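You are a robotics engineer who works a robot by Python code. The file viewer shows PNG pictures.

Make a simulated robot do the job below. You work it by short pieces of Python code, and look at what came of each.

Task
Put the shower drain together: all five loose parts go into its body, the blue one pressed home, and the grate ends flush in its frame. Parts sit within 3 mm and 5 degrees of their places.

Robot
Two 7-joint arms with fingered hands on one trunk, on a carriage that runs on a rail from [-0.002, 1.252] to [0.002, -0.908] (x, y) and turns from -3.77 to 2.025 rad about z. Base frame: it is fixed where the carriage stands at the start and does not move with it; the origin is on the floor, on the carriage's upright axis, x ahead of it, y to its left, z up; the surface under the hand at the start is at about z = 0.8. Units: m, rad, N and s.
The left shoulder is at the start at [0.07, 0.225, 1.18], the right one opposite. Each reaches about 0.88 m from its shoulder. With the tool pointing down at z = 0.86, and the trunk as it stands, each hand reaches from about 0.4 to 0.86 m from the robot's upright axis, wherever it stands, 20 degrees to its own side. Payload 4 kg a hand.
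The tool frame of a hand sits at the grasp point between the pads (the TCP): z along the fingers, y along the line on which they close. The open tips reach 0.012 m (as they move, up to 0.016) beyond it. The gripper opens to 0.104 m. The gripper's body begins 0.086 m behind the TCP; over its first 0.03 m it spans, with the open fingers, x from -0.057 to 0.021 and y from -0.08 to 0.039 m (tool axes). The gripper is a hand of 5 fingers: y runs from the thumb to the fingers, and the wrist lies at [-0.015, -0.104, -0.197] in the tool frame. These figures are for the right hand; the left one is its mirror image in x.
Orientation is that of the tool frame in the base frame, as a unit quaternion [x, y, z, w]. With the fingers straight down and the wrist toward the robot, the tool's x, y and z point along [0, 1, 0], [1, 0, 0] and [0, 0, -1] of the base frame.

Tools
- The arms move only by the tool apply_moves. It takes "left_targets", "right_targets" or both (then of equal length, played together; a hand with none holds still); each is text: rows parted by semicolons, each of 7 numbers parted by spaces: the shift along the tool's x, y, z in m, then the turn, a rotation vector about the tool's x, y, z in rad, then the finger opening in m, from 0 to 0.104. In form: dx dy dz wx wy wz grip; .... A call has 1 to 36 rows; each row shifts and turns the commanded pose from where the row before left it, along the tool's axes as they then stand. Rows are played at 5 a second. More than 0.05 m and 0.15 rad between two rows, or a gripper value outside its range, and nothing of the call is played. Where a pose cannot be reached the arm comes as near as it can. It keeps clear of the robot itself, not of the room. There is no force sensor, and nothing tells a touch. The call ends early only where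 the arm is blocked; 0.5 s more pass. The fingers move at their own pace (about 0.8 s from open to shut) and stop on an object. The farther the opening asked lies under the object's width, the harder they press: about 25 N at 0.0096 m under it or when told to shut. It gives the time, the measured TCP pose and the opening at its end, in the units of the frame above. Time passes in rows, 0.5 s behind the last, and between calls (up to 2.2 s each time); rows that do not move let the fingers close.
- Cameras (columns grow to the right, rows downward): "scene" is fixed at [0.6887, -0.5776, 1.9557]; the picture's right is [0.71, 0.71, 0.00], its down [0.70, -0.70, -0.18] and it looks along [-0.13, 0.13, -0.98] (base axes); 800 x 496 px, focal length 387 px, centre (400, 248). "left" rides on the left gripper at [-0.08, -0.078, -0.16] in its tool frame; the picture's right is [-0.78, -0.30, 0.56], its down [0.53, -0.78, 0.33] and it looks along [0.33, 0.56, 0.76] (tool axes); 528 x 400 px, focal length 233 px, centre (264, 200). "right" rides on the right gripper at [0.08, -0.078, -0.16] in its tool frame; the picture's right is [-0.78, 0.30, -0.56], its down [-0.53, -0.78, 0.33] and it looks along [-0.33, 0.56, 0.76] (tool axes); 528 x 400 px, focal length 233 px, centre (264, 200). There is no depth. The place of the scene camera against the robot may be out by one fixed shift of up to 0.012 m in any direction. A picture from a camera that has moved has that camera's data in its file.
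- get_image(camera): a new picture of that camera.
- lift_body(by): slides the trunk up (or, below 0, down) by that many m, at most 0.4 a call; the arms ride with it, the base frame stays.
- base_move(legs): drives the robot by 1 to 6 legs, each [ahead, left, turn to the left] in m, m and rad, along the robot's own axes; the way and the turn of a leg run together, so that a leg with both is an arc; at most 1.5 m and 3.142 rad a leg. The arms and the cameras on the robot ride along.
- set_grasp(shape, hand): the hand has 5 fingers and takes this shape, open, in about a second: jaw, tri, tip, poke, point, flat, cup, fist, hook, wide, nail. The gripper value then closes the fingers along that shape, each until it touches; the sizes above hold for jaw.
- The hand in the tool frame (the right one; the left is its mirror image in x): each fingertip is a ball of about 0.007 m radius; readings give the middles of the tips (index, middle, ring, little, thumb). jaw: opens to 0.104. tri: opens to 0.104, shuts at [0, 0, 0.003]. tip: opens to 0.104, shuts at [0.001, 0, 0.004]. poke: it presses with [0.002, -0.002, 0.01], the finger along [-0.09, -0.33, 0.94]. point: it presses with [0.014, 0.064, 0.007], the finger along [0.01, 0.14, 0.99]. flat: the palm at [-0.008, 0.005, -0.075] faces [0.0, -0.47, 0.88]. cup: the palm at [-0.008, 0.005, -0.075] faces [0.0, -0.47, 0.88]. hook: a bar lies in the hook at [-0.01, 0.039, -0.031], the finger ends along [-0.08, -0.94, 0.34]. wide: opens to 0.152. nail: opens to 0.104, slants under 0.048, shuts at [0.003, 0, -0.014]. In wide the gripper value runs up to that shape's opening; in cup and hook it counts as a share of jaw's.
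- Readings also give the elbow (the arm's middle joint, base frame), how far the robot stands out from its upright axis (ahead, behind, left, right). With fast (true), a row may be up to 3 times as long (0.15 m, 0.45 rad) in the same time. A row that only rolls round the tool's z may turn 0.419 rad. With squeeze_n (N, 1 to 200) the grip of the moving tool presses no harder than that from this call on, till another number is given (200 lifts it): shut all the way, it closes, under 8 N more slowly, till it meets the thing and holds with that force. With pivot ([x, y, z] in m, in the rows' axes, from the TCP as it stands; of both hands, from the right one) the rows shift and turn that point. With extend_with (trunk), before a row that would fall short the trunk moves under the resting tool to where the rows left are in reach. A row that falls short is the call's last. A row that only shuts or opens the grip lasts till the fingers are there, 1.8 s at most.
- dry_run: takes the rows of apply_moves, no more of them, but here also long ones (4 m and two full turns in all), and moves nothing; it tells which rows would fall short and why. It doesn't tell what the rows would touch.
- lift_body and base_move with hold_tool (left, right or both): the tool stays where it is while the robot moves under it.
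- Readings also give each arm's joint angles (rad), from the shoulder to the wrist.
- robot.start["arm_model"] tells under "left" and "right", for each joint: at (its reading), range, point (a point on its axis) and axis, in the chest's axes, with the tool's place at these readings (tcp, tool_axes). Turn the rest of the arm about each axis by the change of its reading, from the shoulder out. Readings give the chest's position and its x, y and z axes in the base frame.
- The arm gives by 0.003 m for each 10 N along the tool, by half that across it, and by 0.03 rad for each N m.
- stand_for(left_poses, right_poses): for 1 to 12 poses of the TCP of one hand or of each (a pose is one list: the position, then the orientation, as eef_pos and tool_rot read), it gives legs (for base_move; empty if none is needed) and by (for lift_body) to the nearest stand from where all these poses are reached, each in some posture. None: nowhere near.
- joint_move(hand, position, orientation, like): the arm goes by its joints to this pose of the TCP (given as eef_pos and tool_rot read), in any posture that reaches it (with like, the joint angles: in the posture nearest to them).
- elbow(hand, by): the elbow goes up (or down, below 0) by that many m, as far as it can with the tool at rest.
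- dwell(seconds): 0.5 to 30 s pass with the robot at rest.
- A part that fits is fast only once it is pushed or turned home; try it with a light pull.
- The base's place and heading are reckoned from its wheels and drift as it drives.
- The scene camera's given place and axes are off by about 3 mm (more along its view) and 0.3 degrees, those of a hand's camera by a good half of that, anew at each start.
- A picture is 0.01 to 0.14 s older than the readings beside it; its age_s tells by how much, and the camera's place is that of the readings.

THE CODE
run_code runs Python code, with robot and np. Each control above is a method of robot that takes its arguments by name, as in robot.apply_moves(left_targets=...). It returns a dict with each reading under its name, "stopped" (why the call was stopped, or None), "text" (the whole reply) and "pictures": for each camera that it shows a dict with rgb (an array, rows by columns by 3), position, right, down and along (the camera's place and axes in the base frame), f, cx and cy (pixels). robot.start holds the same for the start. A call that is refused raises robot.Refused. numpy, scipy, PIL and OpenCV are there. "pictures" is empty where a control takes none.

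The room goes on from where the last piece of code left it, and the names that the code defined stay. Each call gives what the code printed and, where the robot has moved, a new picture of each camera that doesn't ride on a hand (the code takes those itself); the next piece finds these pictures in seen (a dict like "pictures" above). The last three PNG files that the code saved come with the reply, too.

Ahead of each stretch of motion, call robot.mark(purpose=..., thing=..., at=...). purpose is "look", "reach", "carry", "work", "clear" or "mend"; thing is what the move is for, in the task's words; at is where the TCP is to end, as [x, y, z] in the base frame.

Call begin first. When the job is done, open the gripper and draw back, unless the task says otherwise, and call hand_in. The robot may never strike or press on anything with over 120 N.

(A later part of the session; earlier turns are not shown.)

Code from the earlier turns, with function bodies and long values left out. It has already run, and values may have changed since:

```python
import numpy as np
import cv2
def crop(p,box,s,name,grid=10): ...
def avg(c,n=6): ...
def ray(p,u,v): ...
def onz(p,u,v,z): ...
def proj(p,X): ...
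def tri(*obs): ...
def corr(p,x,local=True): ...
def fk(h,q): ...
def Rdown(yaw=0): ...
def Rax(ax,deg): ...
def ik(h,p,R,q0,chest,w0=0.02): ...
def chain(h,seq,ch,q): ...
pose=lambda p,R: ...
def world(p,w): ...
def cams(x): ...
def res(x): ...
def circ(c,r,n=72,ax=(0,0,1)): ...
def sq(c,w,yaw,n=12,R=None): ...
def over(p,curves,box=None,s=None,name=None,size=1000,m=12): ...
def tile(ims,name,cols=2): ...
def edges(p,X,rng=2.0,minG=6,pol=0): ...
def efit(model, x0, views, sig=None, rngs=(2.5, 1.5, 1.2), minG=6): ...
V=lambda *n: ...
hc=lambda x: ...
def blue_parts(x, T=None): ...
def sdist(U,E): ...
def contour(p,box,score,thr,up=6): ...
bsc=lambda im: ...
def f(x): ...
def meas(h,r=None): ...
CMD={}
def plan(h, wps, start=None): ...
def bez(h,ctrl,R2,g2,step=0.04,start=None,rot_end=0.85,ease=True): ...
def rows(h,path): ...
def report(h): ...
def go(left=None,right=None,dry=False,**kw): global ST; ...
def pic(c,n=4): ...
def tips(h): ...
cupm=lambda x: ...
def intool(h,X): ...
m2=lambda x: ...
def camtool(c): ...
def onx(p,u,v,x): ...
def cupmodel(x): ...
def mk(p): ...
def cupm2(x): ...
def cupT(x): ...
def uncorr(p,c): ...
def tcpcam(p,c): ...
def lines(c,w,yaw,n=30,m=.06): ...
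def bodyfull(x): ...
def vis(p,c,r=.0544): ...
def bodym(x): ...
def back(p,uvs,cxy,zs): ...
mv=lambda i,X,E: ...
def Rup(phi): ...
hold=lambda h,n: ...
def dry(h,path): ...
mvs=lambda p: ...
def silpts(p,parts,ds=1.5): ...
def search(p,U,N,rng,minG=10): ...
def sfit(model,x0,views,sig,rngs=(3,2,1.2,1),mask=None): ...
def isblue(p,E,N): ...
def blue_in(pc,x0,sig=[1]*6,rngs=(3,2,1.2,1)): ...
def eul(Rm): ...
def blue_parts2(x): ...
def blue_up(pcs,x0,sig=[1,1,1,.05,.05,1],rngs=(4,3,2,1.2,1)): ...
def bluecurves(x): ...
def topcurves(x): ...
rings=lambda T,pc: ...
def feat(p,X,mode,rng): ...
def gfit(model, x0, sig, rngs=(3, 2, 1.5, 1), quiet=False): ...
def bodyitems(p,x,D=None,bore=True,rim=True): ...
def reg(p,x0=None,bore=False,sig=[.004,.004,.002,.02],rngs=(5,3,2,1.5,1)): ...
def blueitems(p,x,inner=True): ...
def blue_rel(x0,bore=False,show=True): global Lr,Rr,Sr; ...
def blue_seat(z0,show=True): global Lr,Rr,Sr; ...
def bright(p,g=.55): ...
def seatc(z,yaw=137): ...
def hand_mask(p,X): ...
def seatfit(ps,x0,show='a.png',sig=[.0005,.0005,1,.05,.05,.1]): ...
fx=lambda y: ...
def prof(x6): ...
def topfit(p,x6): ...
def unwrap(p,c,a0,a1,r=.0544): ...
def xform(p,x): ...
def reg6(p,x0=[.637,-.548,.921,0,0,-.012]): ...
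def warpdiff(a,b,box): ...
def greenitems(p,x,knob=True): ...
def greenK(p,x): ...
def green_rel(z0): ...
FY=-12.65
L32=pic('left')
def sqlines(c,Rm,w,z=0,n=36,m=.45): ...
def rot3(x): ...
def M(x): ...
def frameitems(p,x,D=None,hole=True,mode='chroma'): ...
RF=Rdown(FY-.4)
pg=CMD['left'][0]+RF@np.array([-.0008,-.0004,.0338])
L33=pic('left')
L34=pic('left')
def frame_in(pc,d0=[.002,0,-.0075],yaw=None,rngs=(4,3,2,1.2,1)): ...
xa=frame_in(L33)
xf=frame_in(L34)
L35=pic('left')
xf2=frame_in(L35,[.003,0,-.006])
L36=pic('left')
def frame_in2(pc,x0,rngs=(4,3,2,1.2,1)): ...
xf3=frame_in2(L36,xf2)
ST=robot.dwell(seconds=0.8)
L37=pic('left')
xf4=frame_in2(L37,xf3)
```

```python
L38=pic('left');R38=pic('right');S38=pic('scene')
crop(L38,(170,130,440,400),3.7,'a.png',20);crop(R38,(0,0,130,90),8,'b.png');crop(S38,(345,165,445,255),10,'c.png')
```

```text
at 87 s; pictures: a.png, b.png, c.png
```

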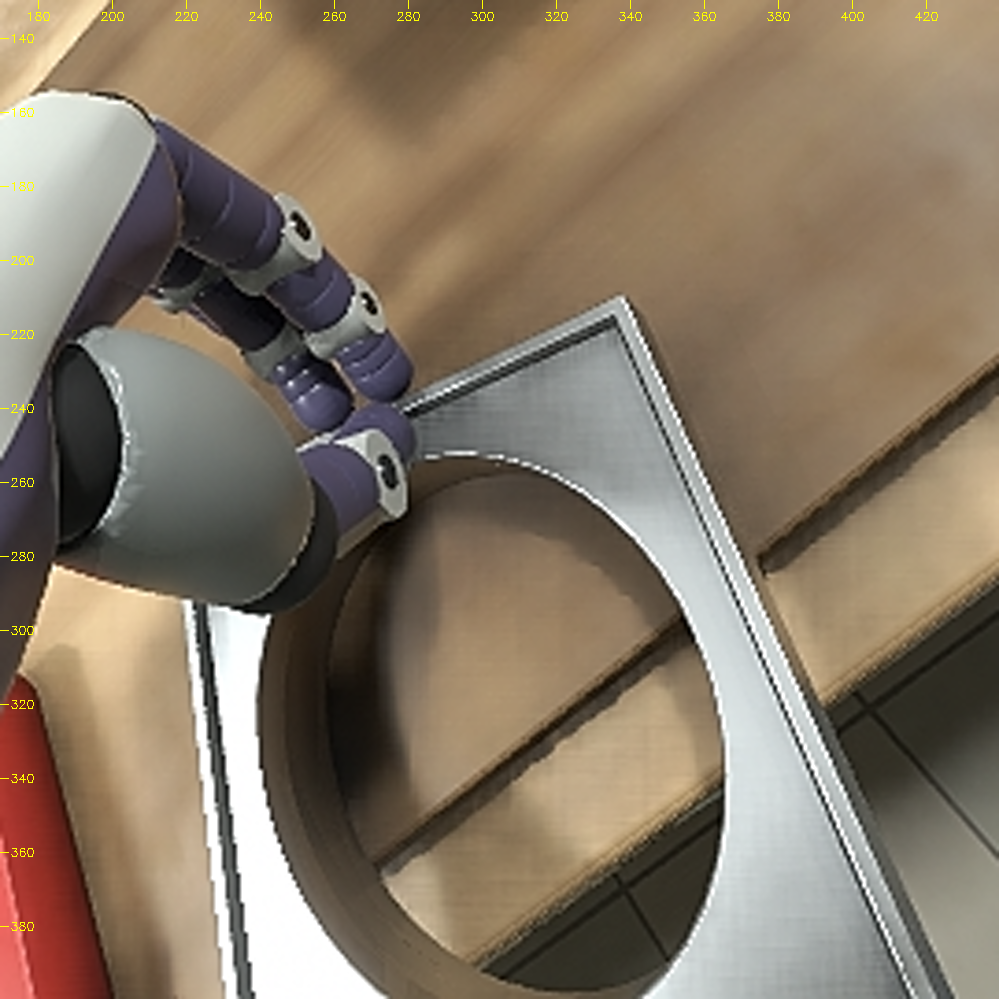

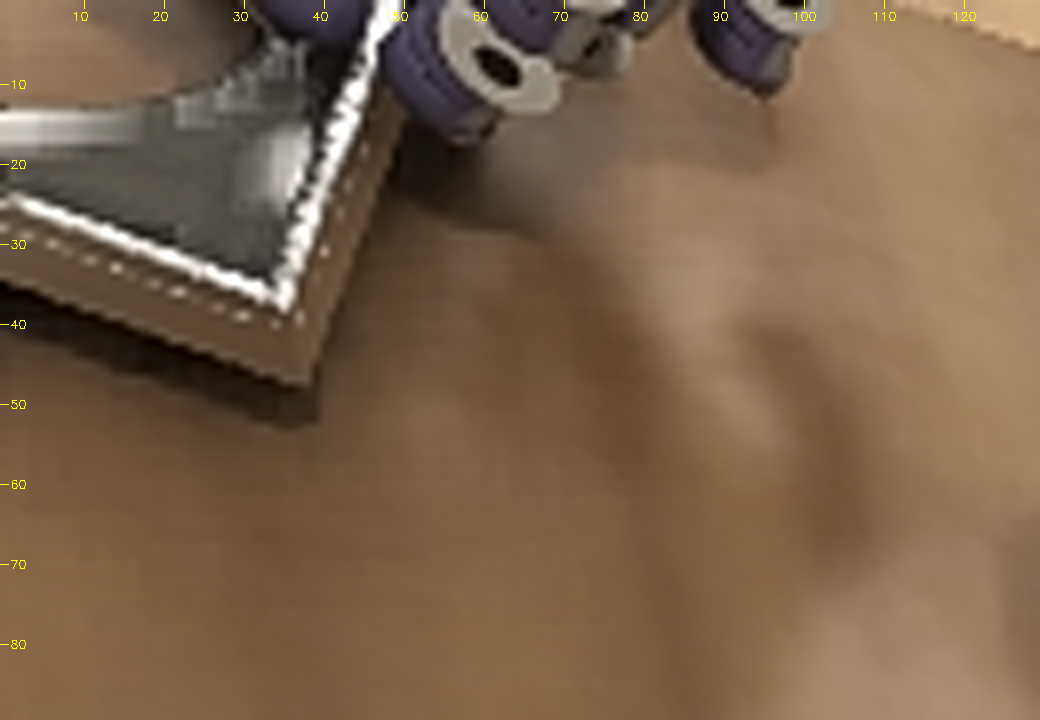

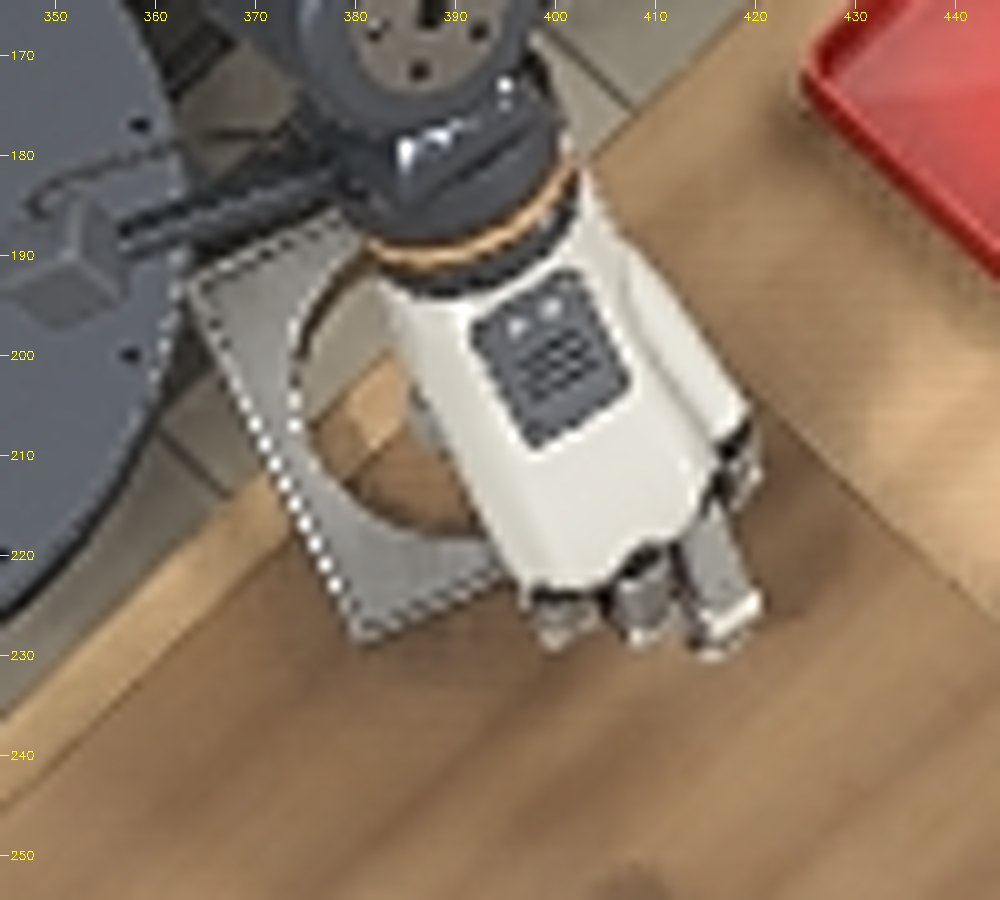

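```python
A1,e1=tri((S38,345+36.0,165+64.5),(L38,170+624/3.7,130+295/3.7),(R38,290/8,310/8));A2=onz(S38,345+18.5,165+28.5,.847);print(A1,e1,A2)
e=(A1-A2)[:2];yaw=np.arctan2(e[1],e[0]);c=(A1+A2)/2+.0625*np.array([-np.sin(yaw),np.cos(yaw),0]);print(c,np.degrees(yaw))
xf=gfit(lambda x:frameitems(L38,x),np.r_[c,0,0,yaw],[1,1,1,.1,.1,.1],rngs=(6,4,3,2,1.2,1));p,R=tcpcam(L38,'left');print(xf[:3],np.degrees(xf[3:]),'in tool',R.T@(xf[:3]-p),'tcp',p)
TL=np.array(ST['left_fingertips'])@R.T+p;print('tips in frame coords',(TL-xf[:3])@rot3(xf))
for uv in((765,555),(990,362),(380,868)):print('board edge',onz(L38,170+uv[0]/3.7,130+uv[1]/3.7,.822))
for uv in((830,700),(995,570),(480,965)):print('table edge',onz(L38,170+uv[0]/3.7,130+uv[1]/3.7,.806))
tile([over(L38,[i[1] for i in frameitems(L38,xf)]+rings(TL[[0,1,4]],L38),size=850),over(S38,[i[1] for i in frameitems(S38,xf)],size=700)],'a.png')
```

```text
[ 0.4712 -0.4418  0.8494] [np.float64(0.0003), np.float64(0.0003), np.float64(0.0003)] [ 0.3551 -0.4017  0.847 ]
[ 0.4336 -0.3627  0.8482] -19.086784451046
  n 154 med px 0.136
[ 0.433  -0.3625  0.8489] [  0.1194   0.3234 -18.7694] in tool [ 0.0073 -0.0581  0.0051] tcp [ 0.488  -0.3826  0.854 ]
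tips in frame coords [[ 0.0705 -0.0065  0.0022]
 [ 0.0684  0.0104  0.0027]
 [ 0.1024  0.0303  0.0046]
 [ 0.0645  0.0422  0.0179]
 [ 0.0538 -0.003   0.0043]]
board edge [ 0.4248 -0.4257  0.822 ]
board edge [ 0.4266 -0.4795  0.822 ]
board edge [ 0.4238 -0.3181  0.822 ]
table edge [ 0.4011 -0.4149  0.806 ]
table edge [ 0.4021 -0.4539  0.806 ]
table edge [ 0.4002 -0.3203  0.806 ]
at 87 s; pictures: a.png
```

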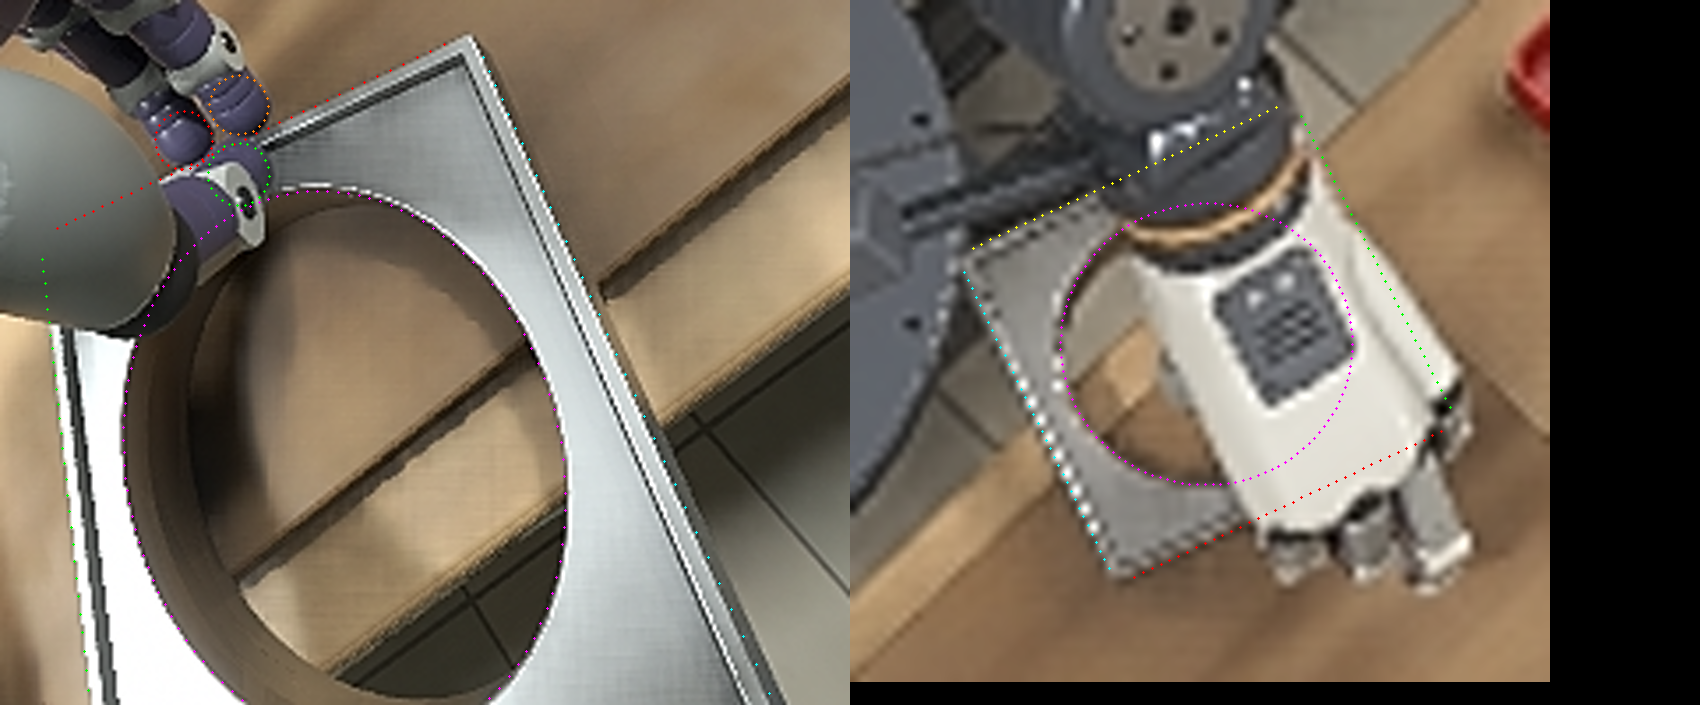

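```python
robot.mark(purpose="mend",thing="frame (slide back from the table's edge)",at=(CMD['left'][0]+[.052,0,0]).round(4).tolist())
p0=CMD['left'][0]
go(left=plan('left',[(p0+[.003,0,0],None,None,1),(p0+[.052,0,0],None,None,7)]))
L39=pic('left');S39=pic('scene');R39=pic('right')
xf5=gfit(lambda x:frameitems(L39,x),xf+[.052,0,0,0,0,0],[1,1,1,.1,.1,.1],rngs=(6,4,3,2,1.2,1));print(xf5[:3],np.degrees(xf5[3:]))
tile([over(L39,[i[1] for i in frameitems(L39,xf5)],size=800,box=(170,130,440,400)),crop(R39,(0,0,130,90),6,'b.png')],'a.png')
```

```text
t 89.6 rows 8 stopped None chest [-0.0004, -0.4496, 1.1796]
["left joints allow a turn about the tool's z of: [0.698, -5.411]"]
left pos [ 0.5369 -0.383   0.8522] err mm [-1.9 -0.9  2. ] rot err deg [ 0.04  0.32 -0.02] grip 0.0083 q [1.403, 0.625, -1.78, 1.936, -2.457, 1.129, -1.778] elbow [0.3582, -0.0456, 1.1259] 
  tips [[-0.0056, 0.0067, 0.003], [0.0102, 0.0062, 0.0031], [0.027, 0.0469, 0.0011], [0.0426, 0.0078, -0.0119], [-0.0008, -0.0066, 0.0014]]
  n 49 med px 0.118
[ 0.4721 -0.3645  0.8669] [-16.8001  -1.6839 -25.1943]
at 90 s; pictures: scene, b.png, a.png
```

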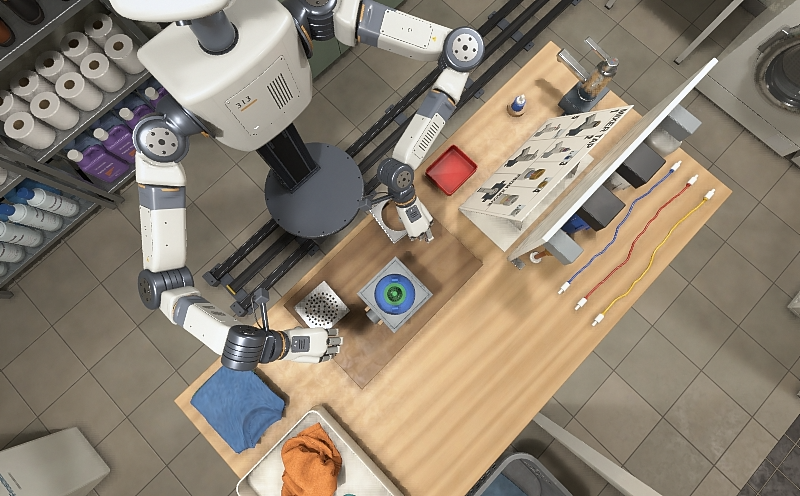

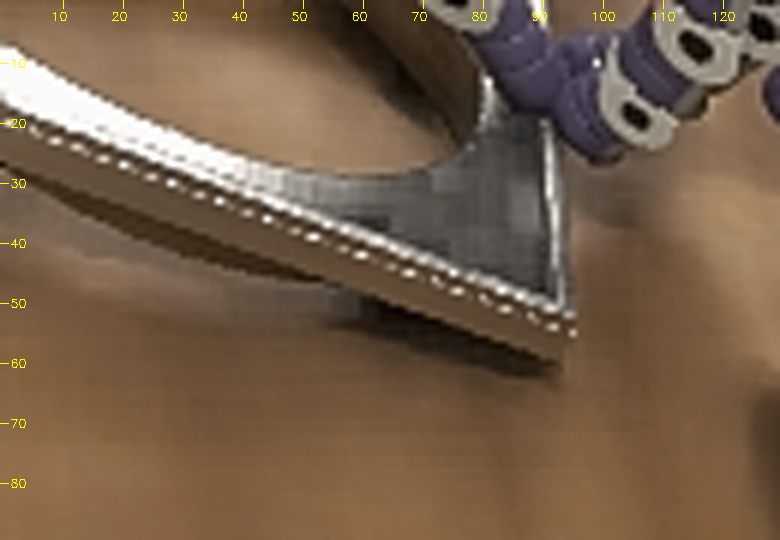

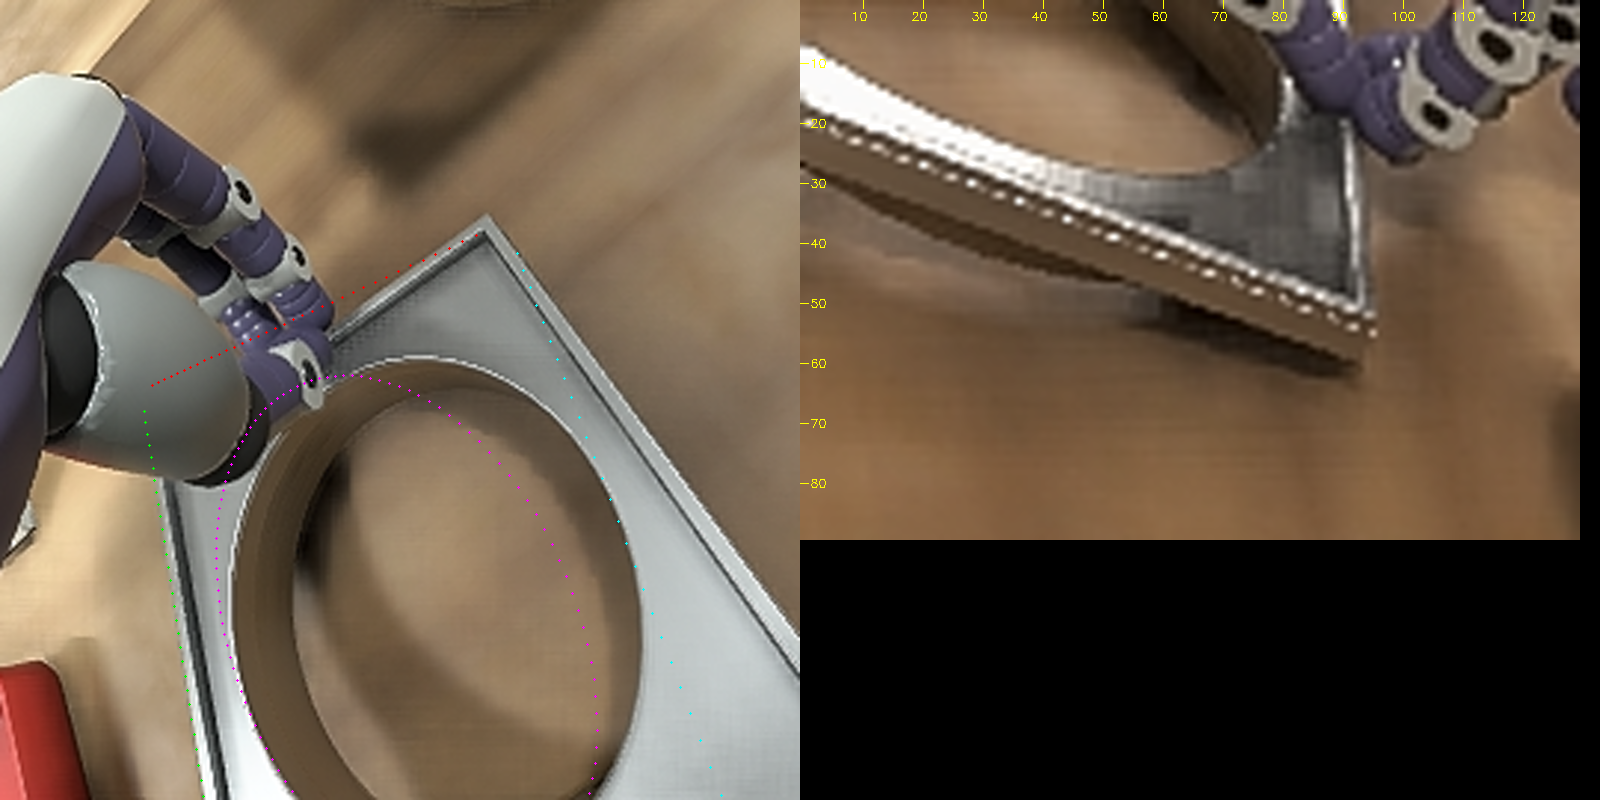

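```python
p0=CMD['left'][0]
go(left=plan('left',[(p0+[0,0,.006],None,None,3),(p0+[0,0,.02],None,None,2)]))
L40=pic('left');S40=pic('scene');R40=pic('right')
tile([crop(q,(265,285,335,385),5,'b.png') for q in(L32,L33,L34,L35)],'a.png',4)
tile([crop(L40,(200,160,440,400),3,'b.png',20),crop(S40,(360,175,445,255),9,'b.png')],'c.png')
```

```text
t 91.7 rows 5 stopped None chest [0.0007, -0.4493, 1.1815]
["left joints allow a turn about the tool's z of: [0.698, -5.236]"]
left pos [ 0.5375 -0.3829  0.869 ] err mm [-1.3 -0.8 -1.2] rot err deg [0.11 0.23 0.14] grip 0.0 q [1.435, 0.637, -1.763, 1.962, -2.421, 1.152, -1.792] elbow [0.3567, -0.0438, 1.1364] 
  tips [[-0.0059, 0.0039, 0.0035], [0.011, 0.0028, 0.0039], [0.0276, 0.0381, -0.001], [0.0436, 0.0059, -0.0121], [-0.0001, -0.0053, 0.0033]]
at 92 s; pictures: scene, a.png, b.png, c.png
```

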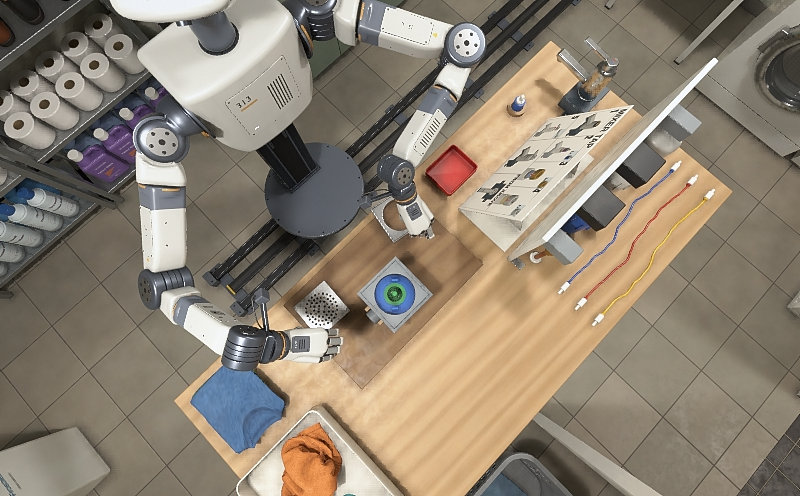

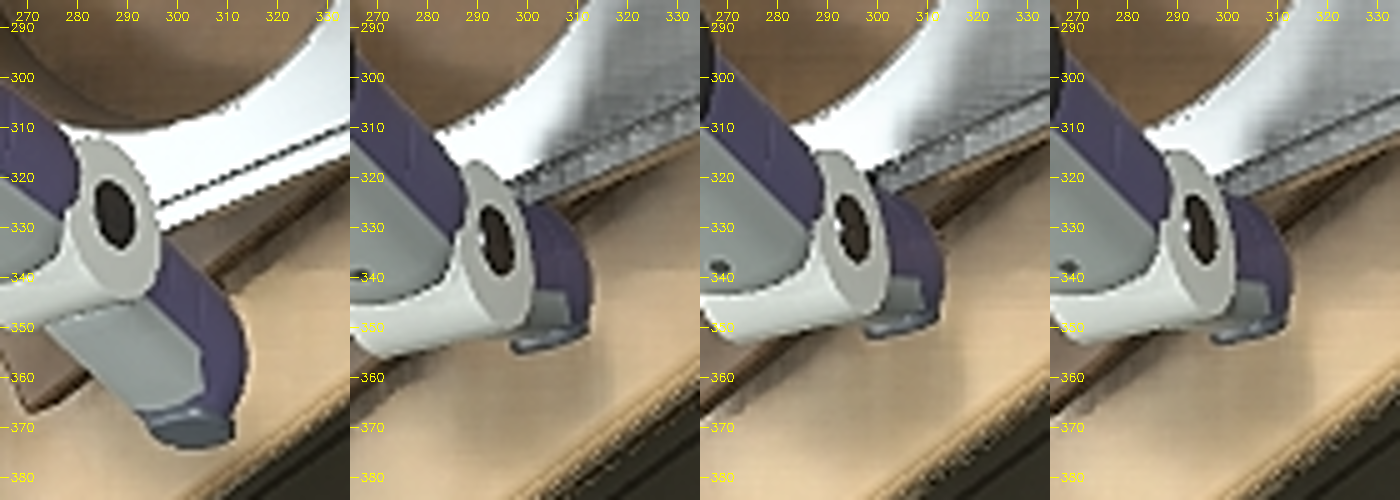

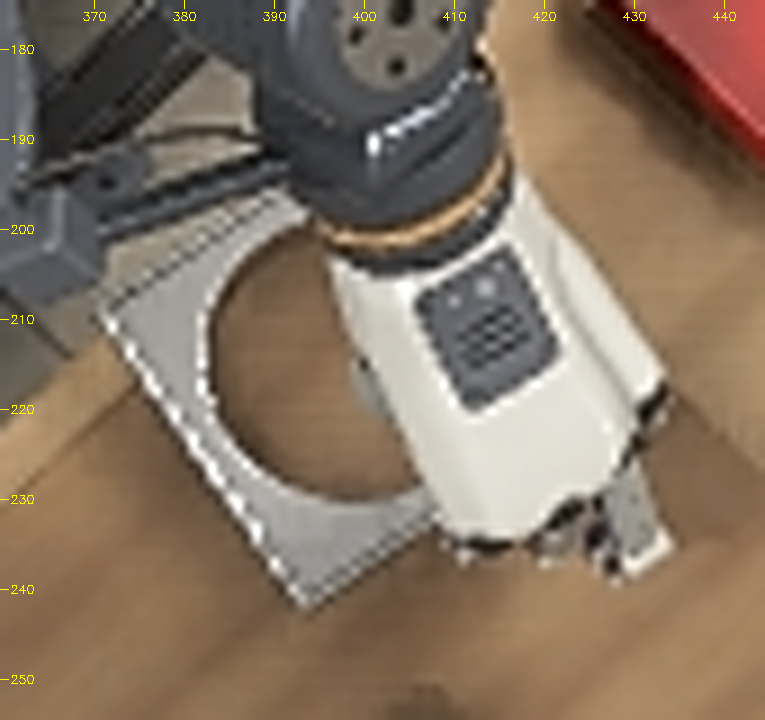

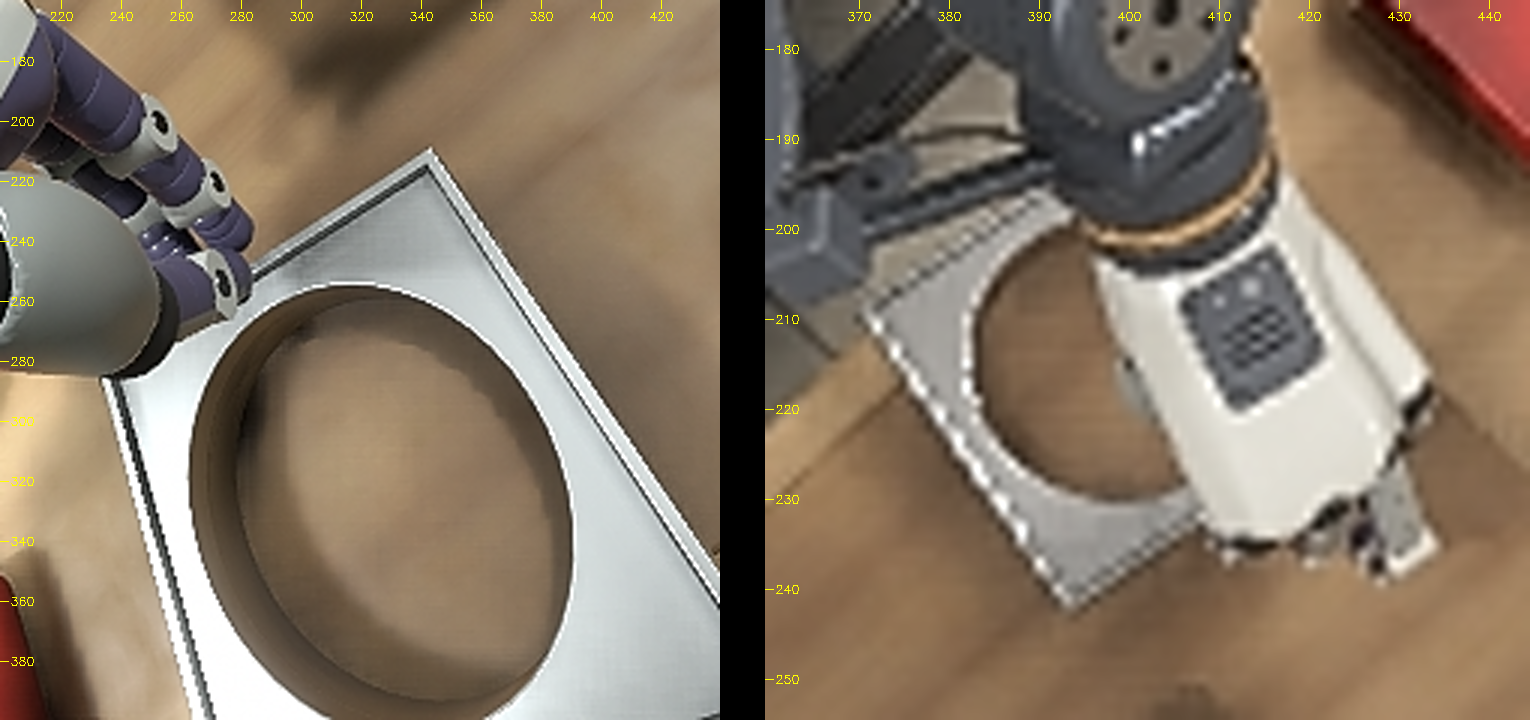

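```python
A1=onz(L40,200+431/3,160+148/3,.8475);A2=onz(S40,360+95/9,175+318/9,.847);A3=onz(S40,360+305/9,175+612/9,.847);print(A1,A2,A3)
e=(A3-A2)[:2];yaw=np.arctan2(e[1],e[0]);c=A1+.0625*np.array([-np.sin(yaw)-np.cos(yaw),np.cos(yaw)-np.sin(yaw),0])
xf=gfit(lambda x:frameitems(L40,x),np.r_[c,0,0,yaw],[1,1,1,.01,.01,.1],rngs=(6,4,3,2,1.2,1));print(xf[:3],np.degrees(xf[3:]))
RF=Rdown(np.degrees(xf[5]));pf=np.r_[xf[:2],.847]-.003*RF[:,0]+[.001,.001,.018]
robot.mark(purpose="mend",thing="frame (grip again)",at=[float(pf[0]),float(pf[1]),0.836])
go(left=plan('left',[((CMD['left'][0]+pf)/2+[0,0,.004],Rdown((FY+np.degrees(xf[5]))/2),0.09,2),(pf,RF,0.141,2),(None,None,None,1)]))
L41=pic('left');xf=frame_in2(L41,xf)
over(L41,[i[1] for i in frameitems(L41,xf)],name='a.png',size=900)
```

```text
[ 0.526  -0.4444  0.8475] [ 0.4072 -0.4227  0.847 ] [ 0.5258 -0.4428  0.847 ]
  n 192 med px 0.128
[ 0.4757 -0.3716  0.8481] [ -0.2796  -0.0713 -10.6778]
t 93.2 rows 5 stopped None chest [0.0007, -0.4494, 1.1815]
["left joints allow a turn about the tool's z of: [0.873, -5.236]"]
left pos [ 0.4745 -0.3724  0.8654] err mm [-1.6  1.2  0.4] rot err deg [ 0.    0.   -0.03] grip 0.1375 q [1.395, 0.691, -1.784, 2.176, -2.531, 1.293, -1.634] elbow [0.344, -0.0281, 1.1299] 
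  tips [[-0.006, 0.0742, -0.0087], [0.0106, 0.0741, -0.0054], [0.0278, 0.0747, -0.0107], [0.0438, 0.0729, -0.032], [0.0011, -0.077, -0.0075]]
  n 200 med px 0.124
in tool [0.0029 0.0022 0.0198] z 0.847 tilt [ 0.4796 -0.2051] yaw rel 0.5333763000296128
at 93 s; pictures: scene, a.png
```

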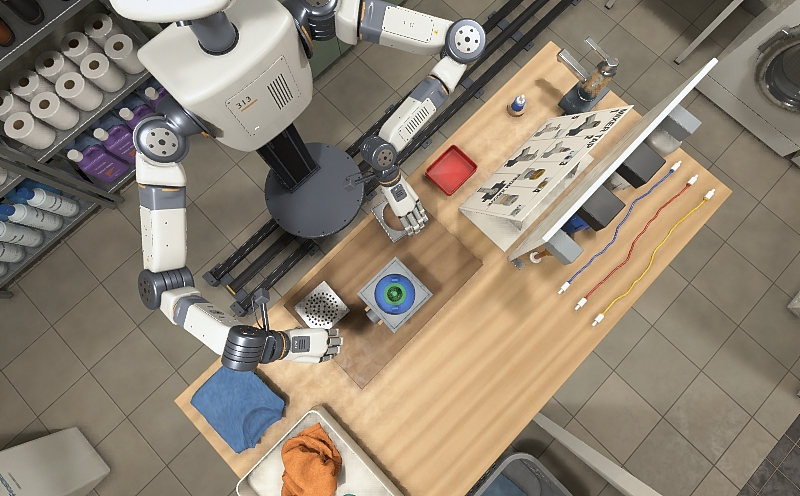

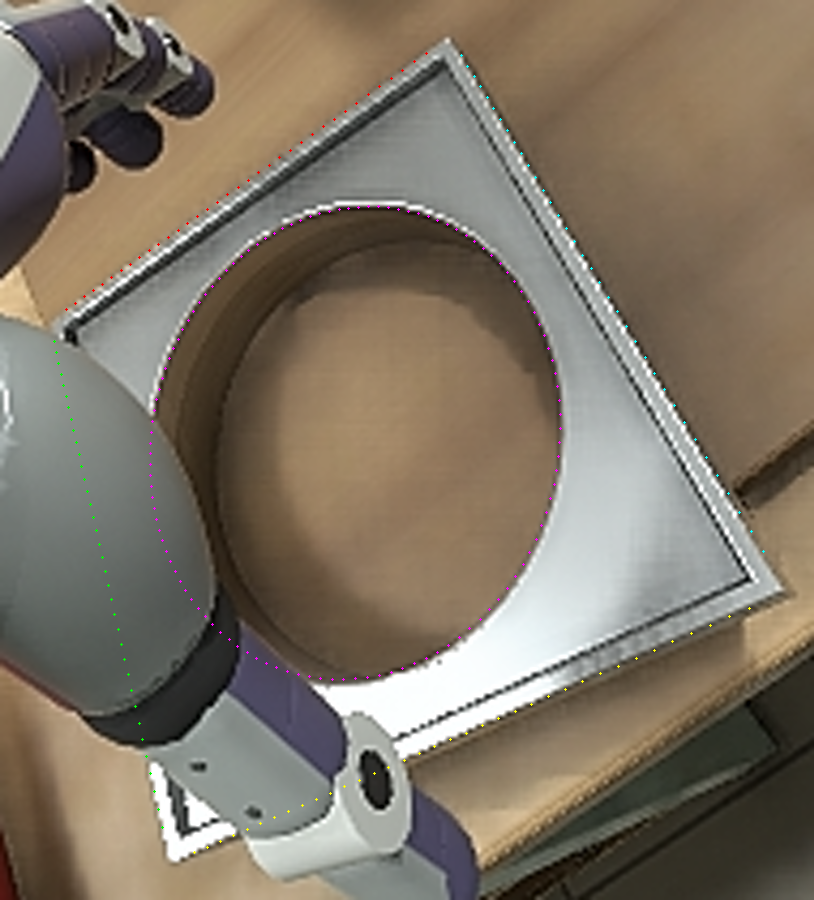

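```python
RF=RF@Rax([0,0,-1],.4);pg=CMD['left'][0]+RF@np.array([0,.0017,.0311])
go(left=plan('left',[(pg+[0,0,.016],RF,None,1),(pg,None,None,2),(None,None,0.118,1)]))
L42=pic('left');p,R=tcpcam(L42,'left');xa=frame_in2(L42,xf)
go(left=plan('left',[(pg+[0,0,.011],None,None,2)]))
L43=pic('left');xf=frame_in2(L43,xa+[0,0,.011,0,0,0])
ST=robot.dwell(seconds=1.0);report('left');L44=pic('left');xf2=frame_in2(L44,xf)
tile([over(L44,[i[1] for i in frameitems(L44,xf2)],box=(200,140,400,380),s=4),cv2.resize(warpdiff(L43,L44,(200,140,400,380)),None,fx=.8,fy=.8)],'a.png')
```

```text
t 95.4 rows 4 stopped None chest [0.0003, -0.4493, 1.1816]
["left joints allow a turn about the tool's z of: [0.873, -5.236]"]
left pos [ 0.4758 -0.3745  0.8337] err mm [-2.  -0.6 -0.2] rot err deg [-0.04 -0.48 -0.02] grip 0.1204 q [1.33, 0.674, -1.815, 2.128, -2.62, 1.262, -1.604] elbow [0.343, -0.0321, 1.1086] 
  tips [[-0.0062, 0.0666, -0.0017], [0.0108, 0.0656, 0.0], [0.0269, 0.0657, -0.0039], [0.043, 0.0582, -0.0201], [-0.0013, -0.0695, -0.004]]
  n 159 med px 0.144
in tool [ 0.0031 -0.001  -0.0123] z 0.8488 tilt [ 0.473  -0.6603] yaw rel 0.28057151270464614
t 96.3 rows 2 stopped None chest [0.001, -0.4494, 1.1815]
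["left joints allow a turn about the tool's z of: [0.873, -5.236]"]
left pos [ 0.4772 -0.3757  0.844 ] err mm [-0.6 -1.8 -0.9] rot err deg [-0.07  0.09  0.05] grip 0.1204 q [1.349, 0.677, -1.803, 2.136, -2.585, 1.271, -1.616] elbow [0.3469, -0.0331, 1.1153] 
  tips [[-0.0063, 0.0677, -0.0024], [0.0108, 0.0656, 0.0], [0.0269, 0.0673, -0.0039], [0.0434, 0.0579, -0.0195], [0.0002, -0.0694, -0.0038]]
  n 173 med px 0.125
in tool [ 0.003  -0.0004 -0.0115] z 0.8557 tilt [2.4996 0.4501] yaw rel 0.19450513124323474
left pos [ 0.4772 -0.3754  0.8444] err mm [-0.6 -1.5 -0.5] rot err deg [ 0.    0.   -0.02] grip 0.1201 q [1.351, 0.677, -1.803, 2.138, -2.583, 1.271, -1.616] elbow [0.3431, -0.0286, 1.1154] 
  tips [[-0.0063, 0.0677, -0.0024], [0.0108, 0.0656, 0.0], [0.027, 0.0657, -0.0032], [0.0434, 0.0579, -0.0195], [0.0001, -0.0689, -0.0039]]
  n 165 med px 0.153
in tool [ 0.0031 -0.0002 -0.0114] z 0.8559 tilt [2.6364 0.6791] yaw rel -0.02365370317772945
at 97 s; pictures: scene, a.png
```

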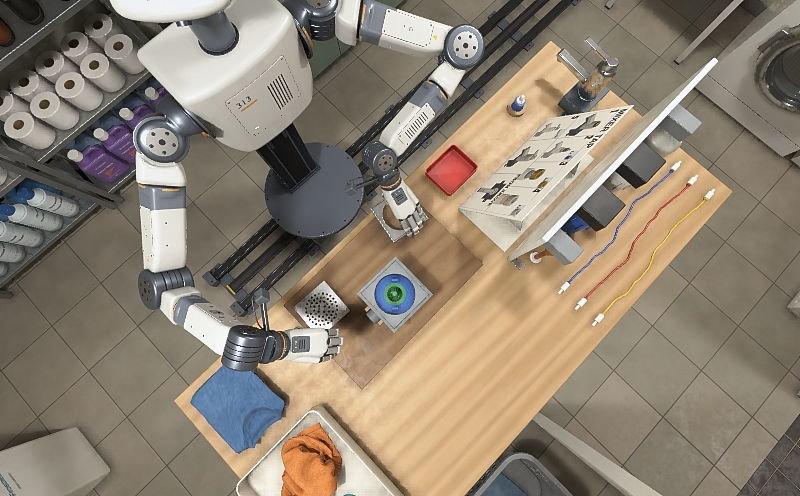

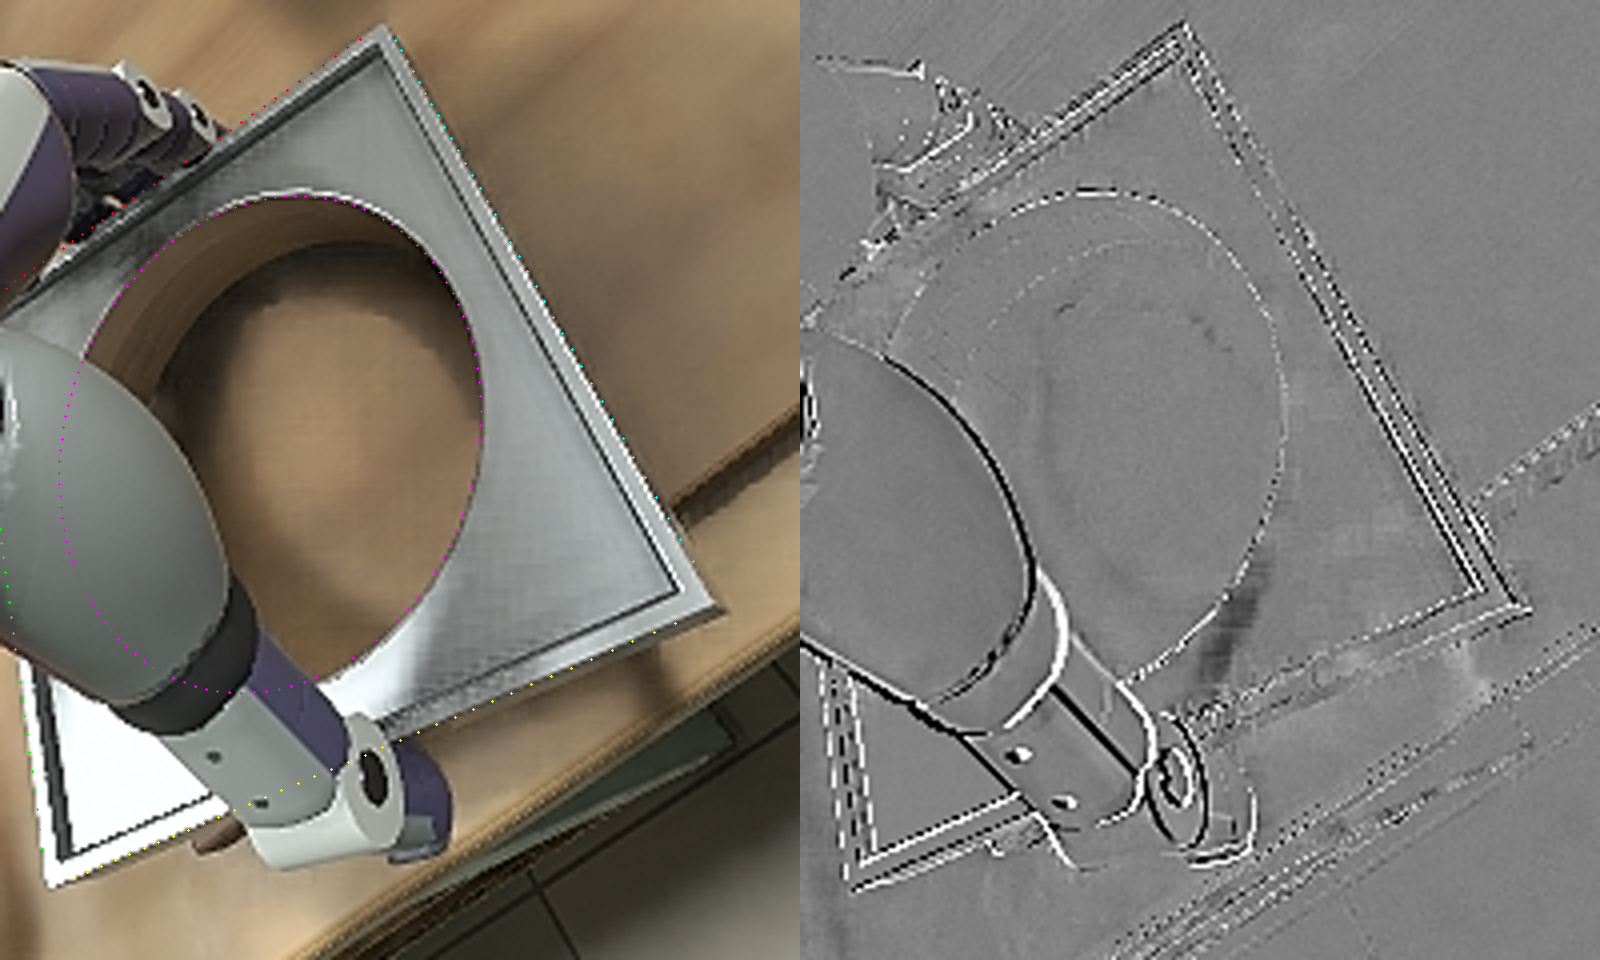

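```python
robot.mark(purpose="carry",thing="frame",at=[0.638,-0.55,0.925])
p,R=tcpcam(L44,'left');cF=R.T@(xf2[:3]-p);RFt=R.T@rot3(xf2)
BY=np.degrees(-.0135);Bn=np.array([.6366,-.5481,.9205])
Rt=Rax([0,0,1],BY)@RFt.T;tg=Bn+[0,0,.0315]-Rt@cF+[.0018,.0012,-.001];print(tg,Rt)
p0=CMD['left'][0]
pth=bez('left',[p0+[0,0,.13],p0+[.01,-.01,.17],(tg[0]-.01,tg[1]+.01,1.01),tg],Rt,None,step=0.026);print(np.array([q[0] for q in pth]))
go(left=pth)
L45=pic('left');R45=pic('right');S45=pic('scene')
p,R=tcpcam(L45,'left');xf=frame_in2(L45,np.r_[p+R@cF,0,0,np.radians(BY)])
tile([over(q,[i[1] for i in frameitems(q,xf)+bodyitems(q,np.r_[Bn,np.radians(BY)],rim=False,bore=False)],size=750) for q in(L45,R45,S45)],'a.png')
```

```text
[ 0.6388 -0.5505  0.9397] [[ 0.0134  0.9998  0.0181]
 [ 0.9989 -0.0127 -0.0425]
 [-0.0424  0.0186 -0.9988]]
[[ 0.4778 -0.3739  0.8578]
 [ 0.4784 -0.3745  0.8837]
 [ 0.4804 -0.3766  0.9094]
 [ 0.4848 -0.3814  0.9344]
 [ 0.4933 -0.3907  0.9569]
 [ 0.5061 -0.4048  0.9742]
 [ 0.5218 -0.422   0.9852]
 [ 0.5387 -0.4407  0.991 ]
 [ 0.5561 -0.4598  0.993 ]
 [ 0.5734 -0.4789  0.9919]
 [ 0.5906 -0.4978  0.9879]
 [ 0.6073 -0.5162  0.9807]
 [ 0.6229 -0.5333  0.9694]
 [ 0.6354 -0.547   0.9517]
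 [ 0.6388 -0.5505  0.9397]]
t 100.9 rows 15 stopped None chest [0.0005, -0.45, 1.1818]
["left joints allow a turn about the tool's z of: [0.873, -1.047]"]
left pos [ 0.6392 -0.5516  0.9404] err mm [ 0.4 -1.1  0.7] rot err deg [ 0.08 -0.33 -0.22] grip 0.1192 q [1.517, 0.063, -1.639, 1.307, -2.251, 1.271, -1.758] elbow [0.4145, -0.2301, 1.1605] 
  tips [[-0.0054, 0.067, -0.001], [0.0108, 0.0656, 0.0], [0.0268, 0.0653, -0.0032], [0.0434, 0.0579, -0.0195], [0.0001, -0.0702, -0.0043]]
  n 104 med px 0.115
in tool [ 0.0031 -0.0014 -0.0103] z 0.9507 tilt [3.1187 0.2276] yaw rel -0.36948936114772035
at 101 s; pictures: scene, a.png
```

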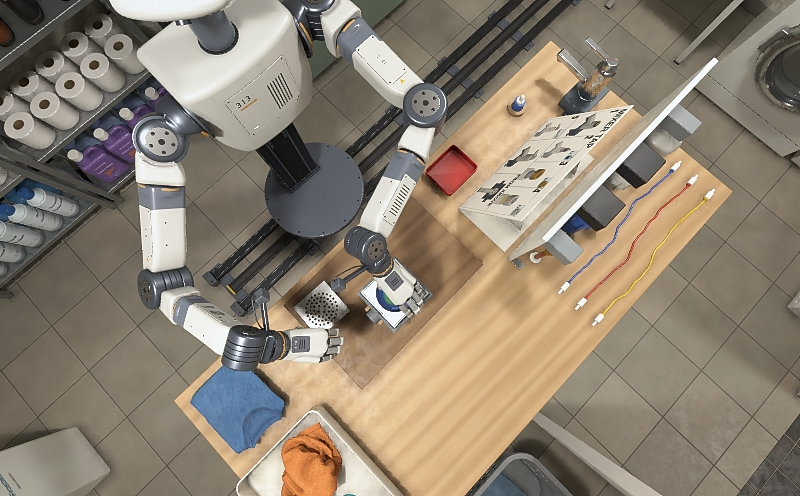

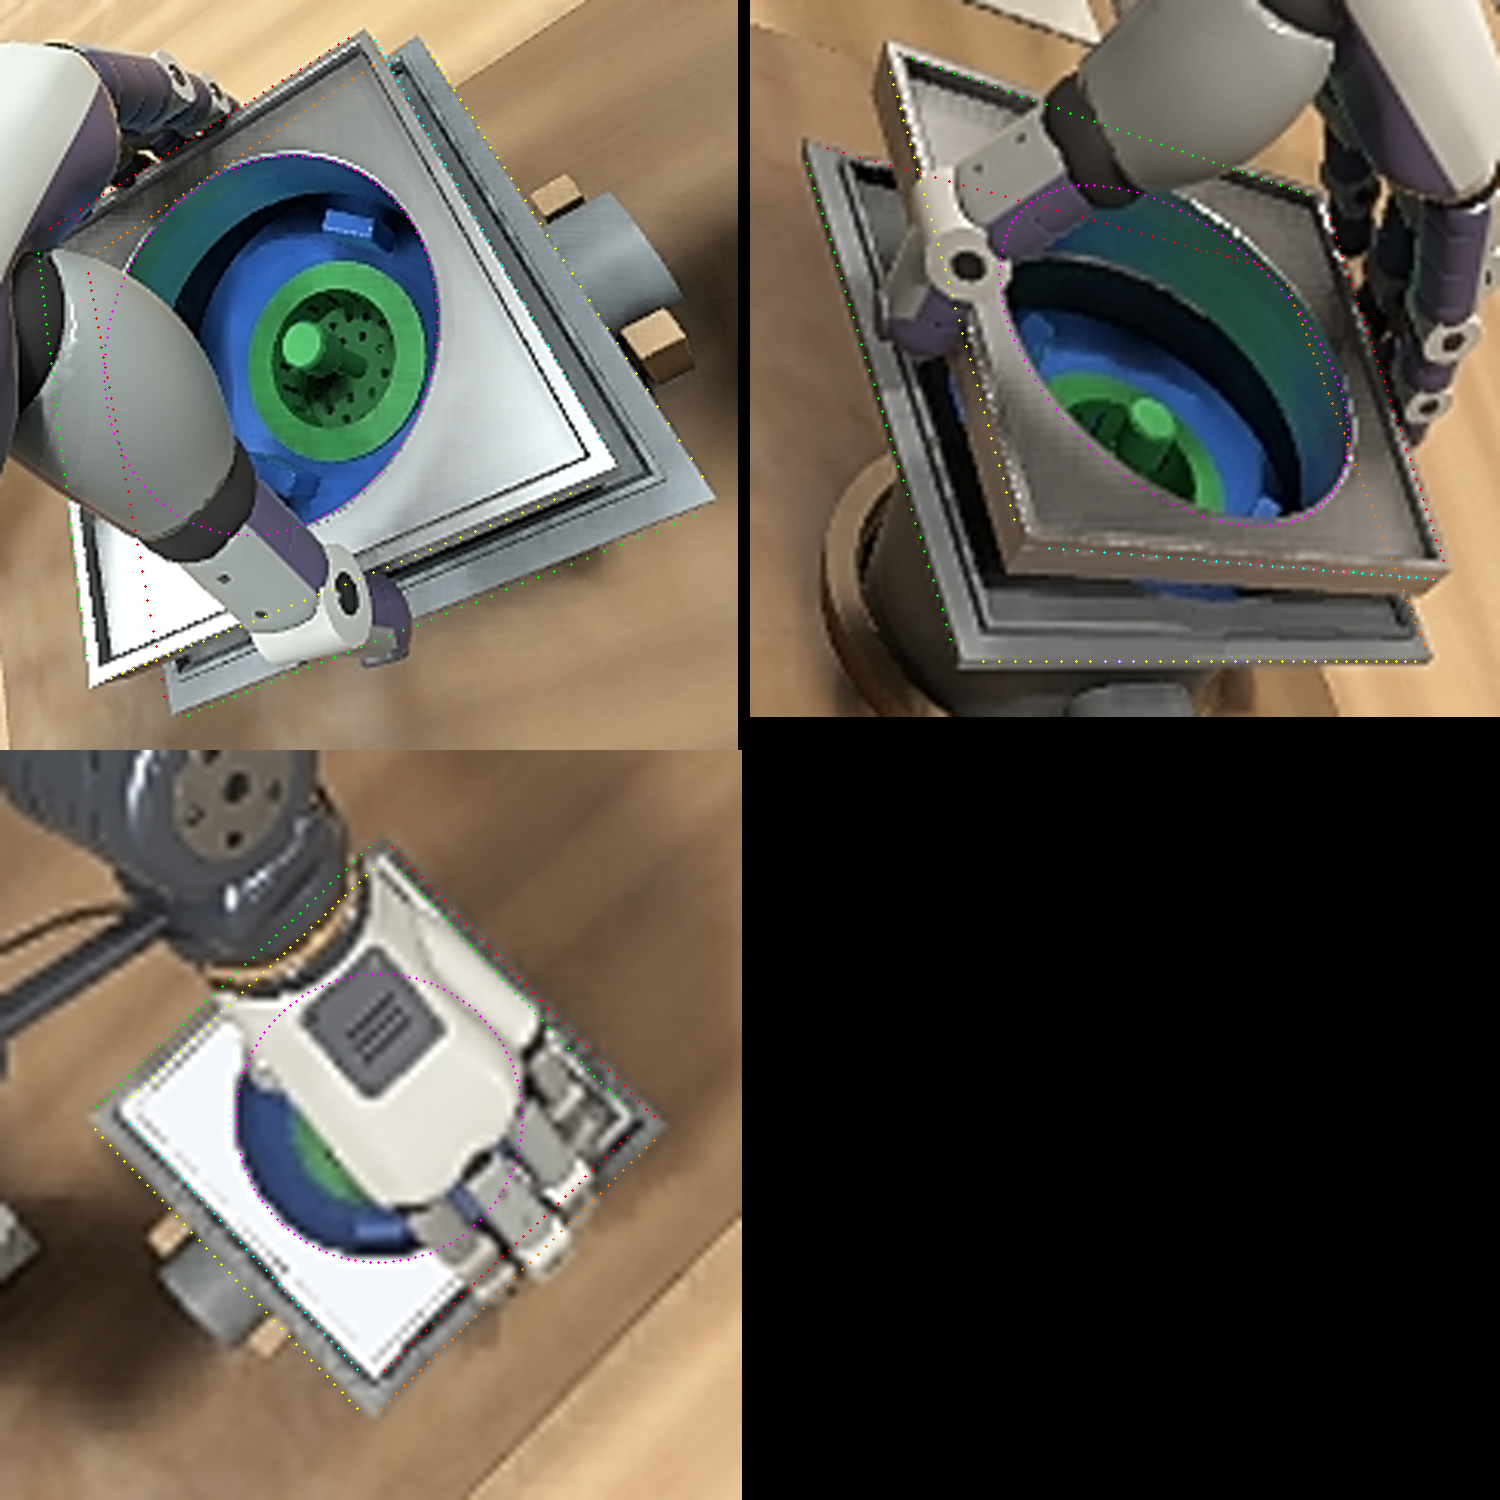

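```python
crop(L45,(205,135,425,365),5,'a.png');crop(R45,(135,5,285,150),7.5,'b.png')
```

```text
at 101 s; pictures: a.png, b.png
```

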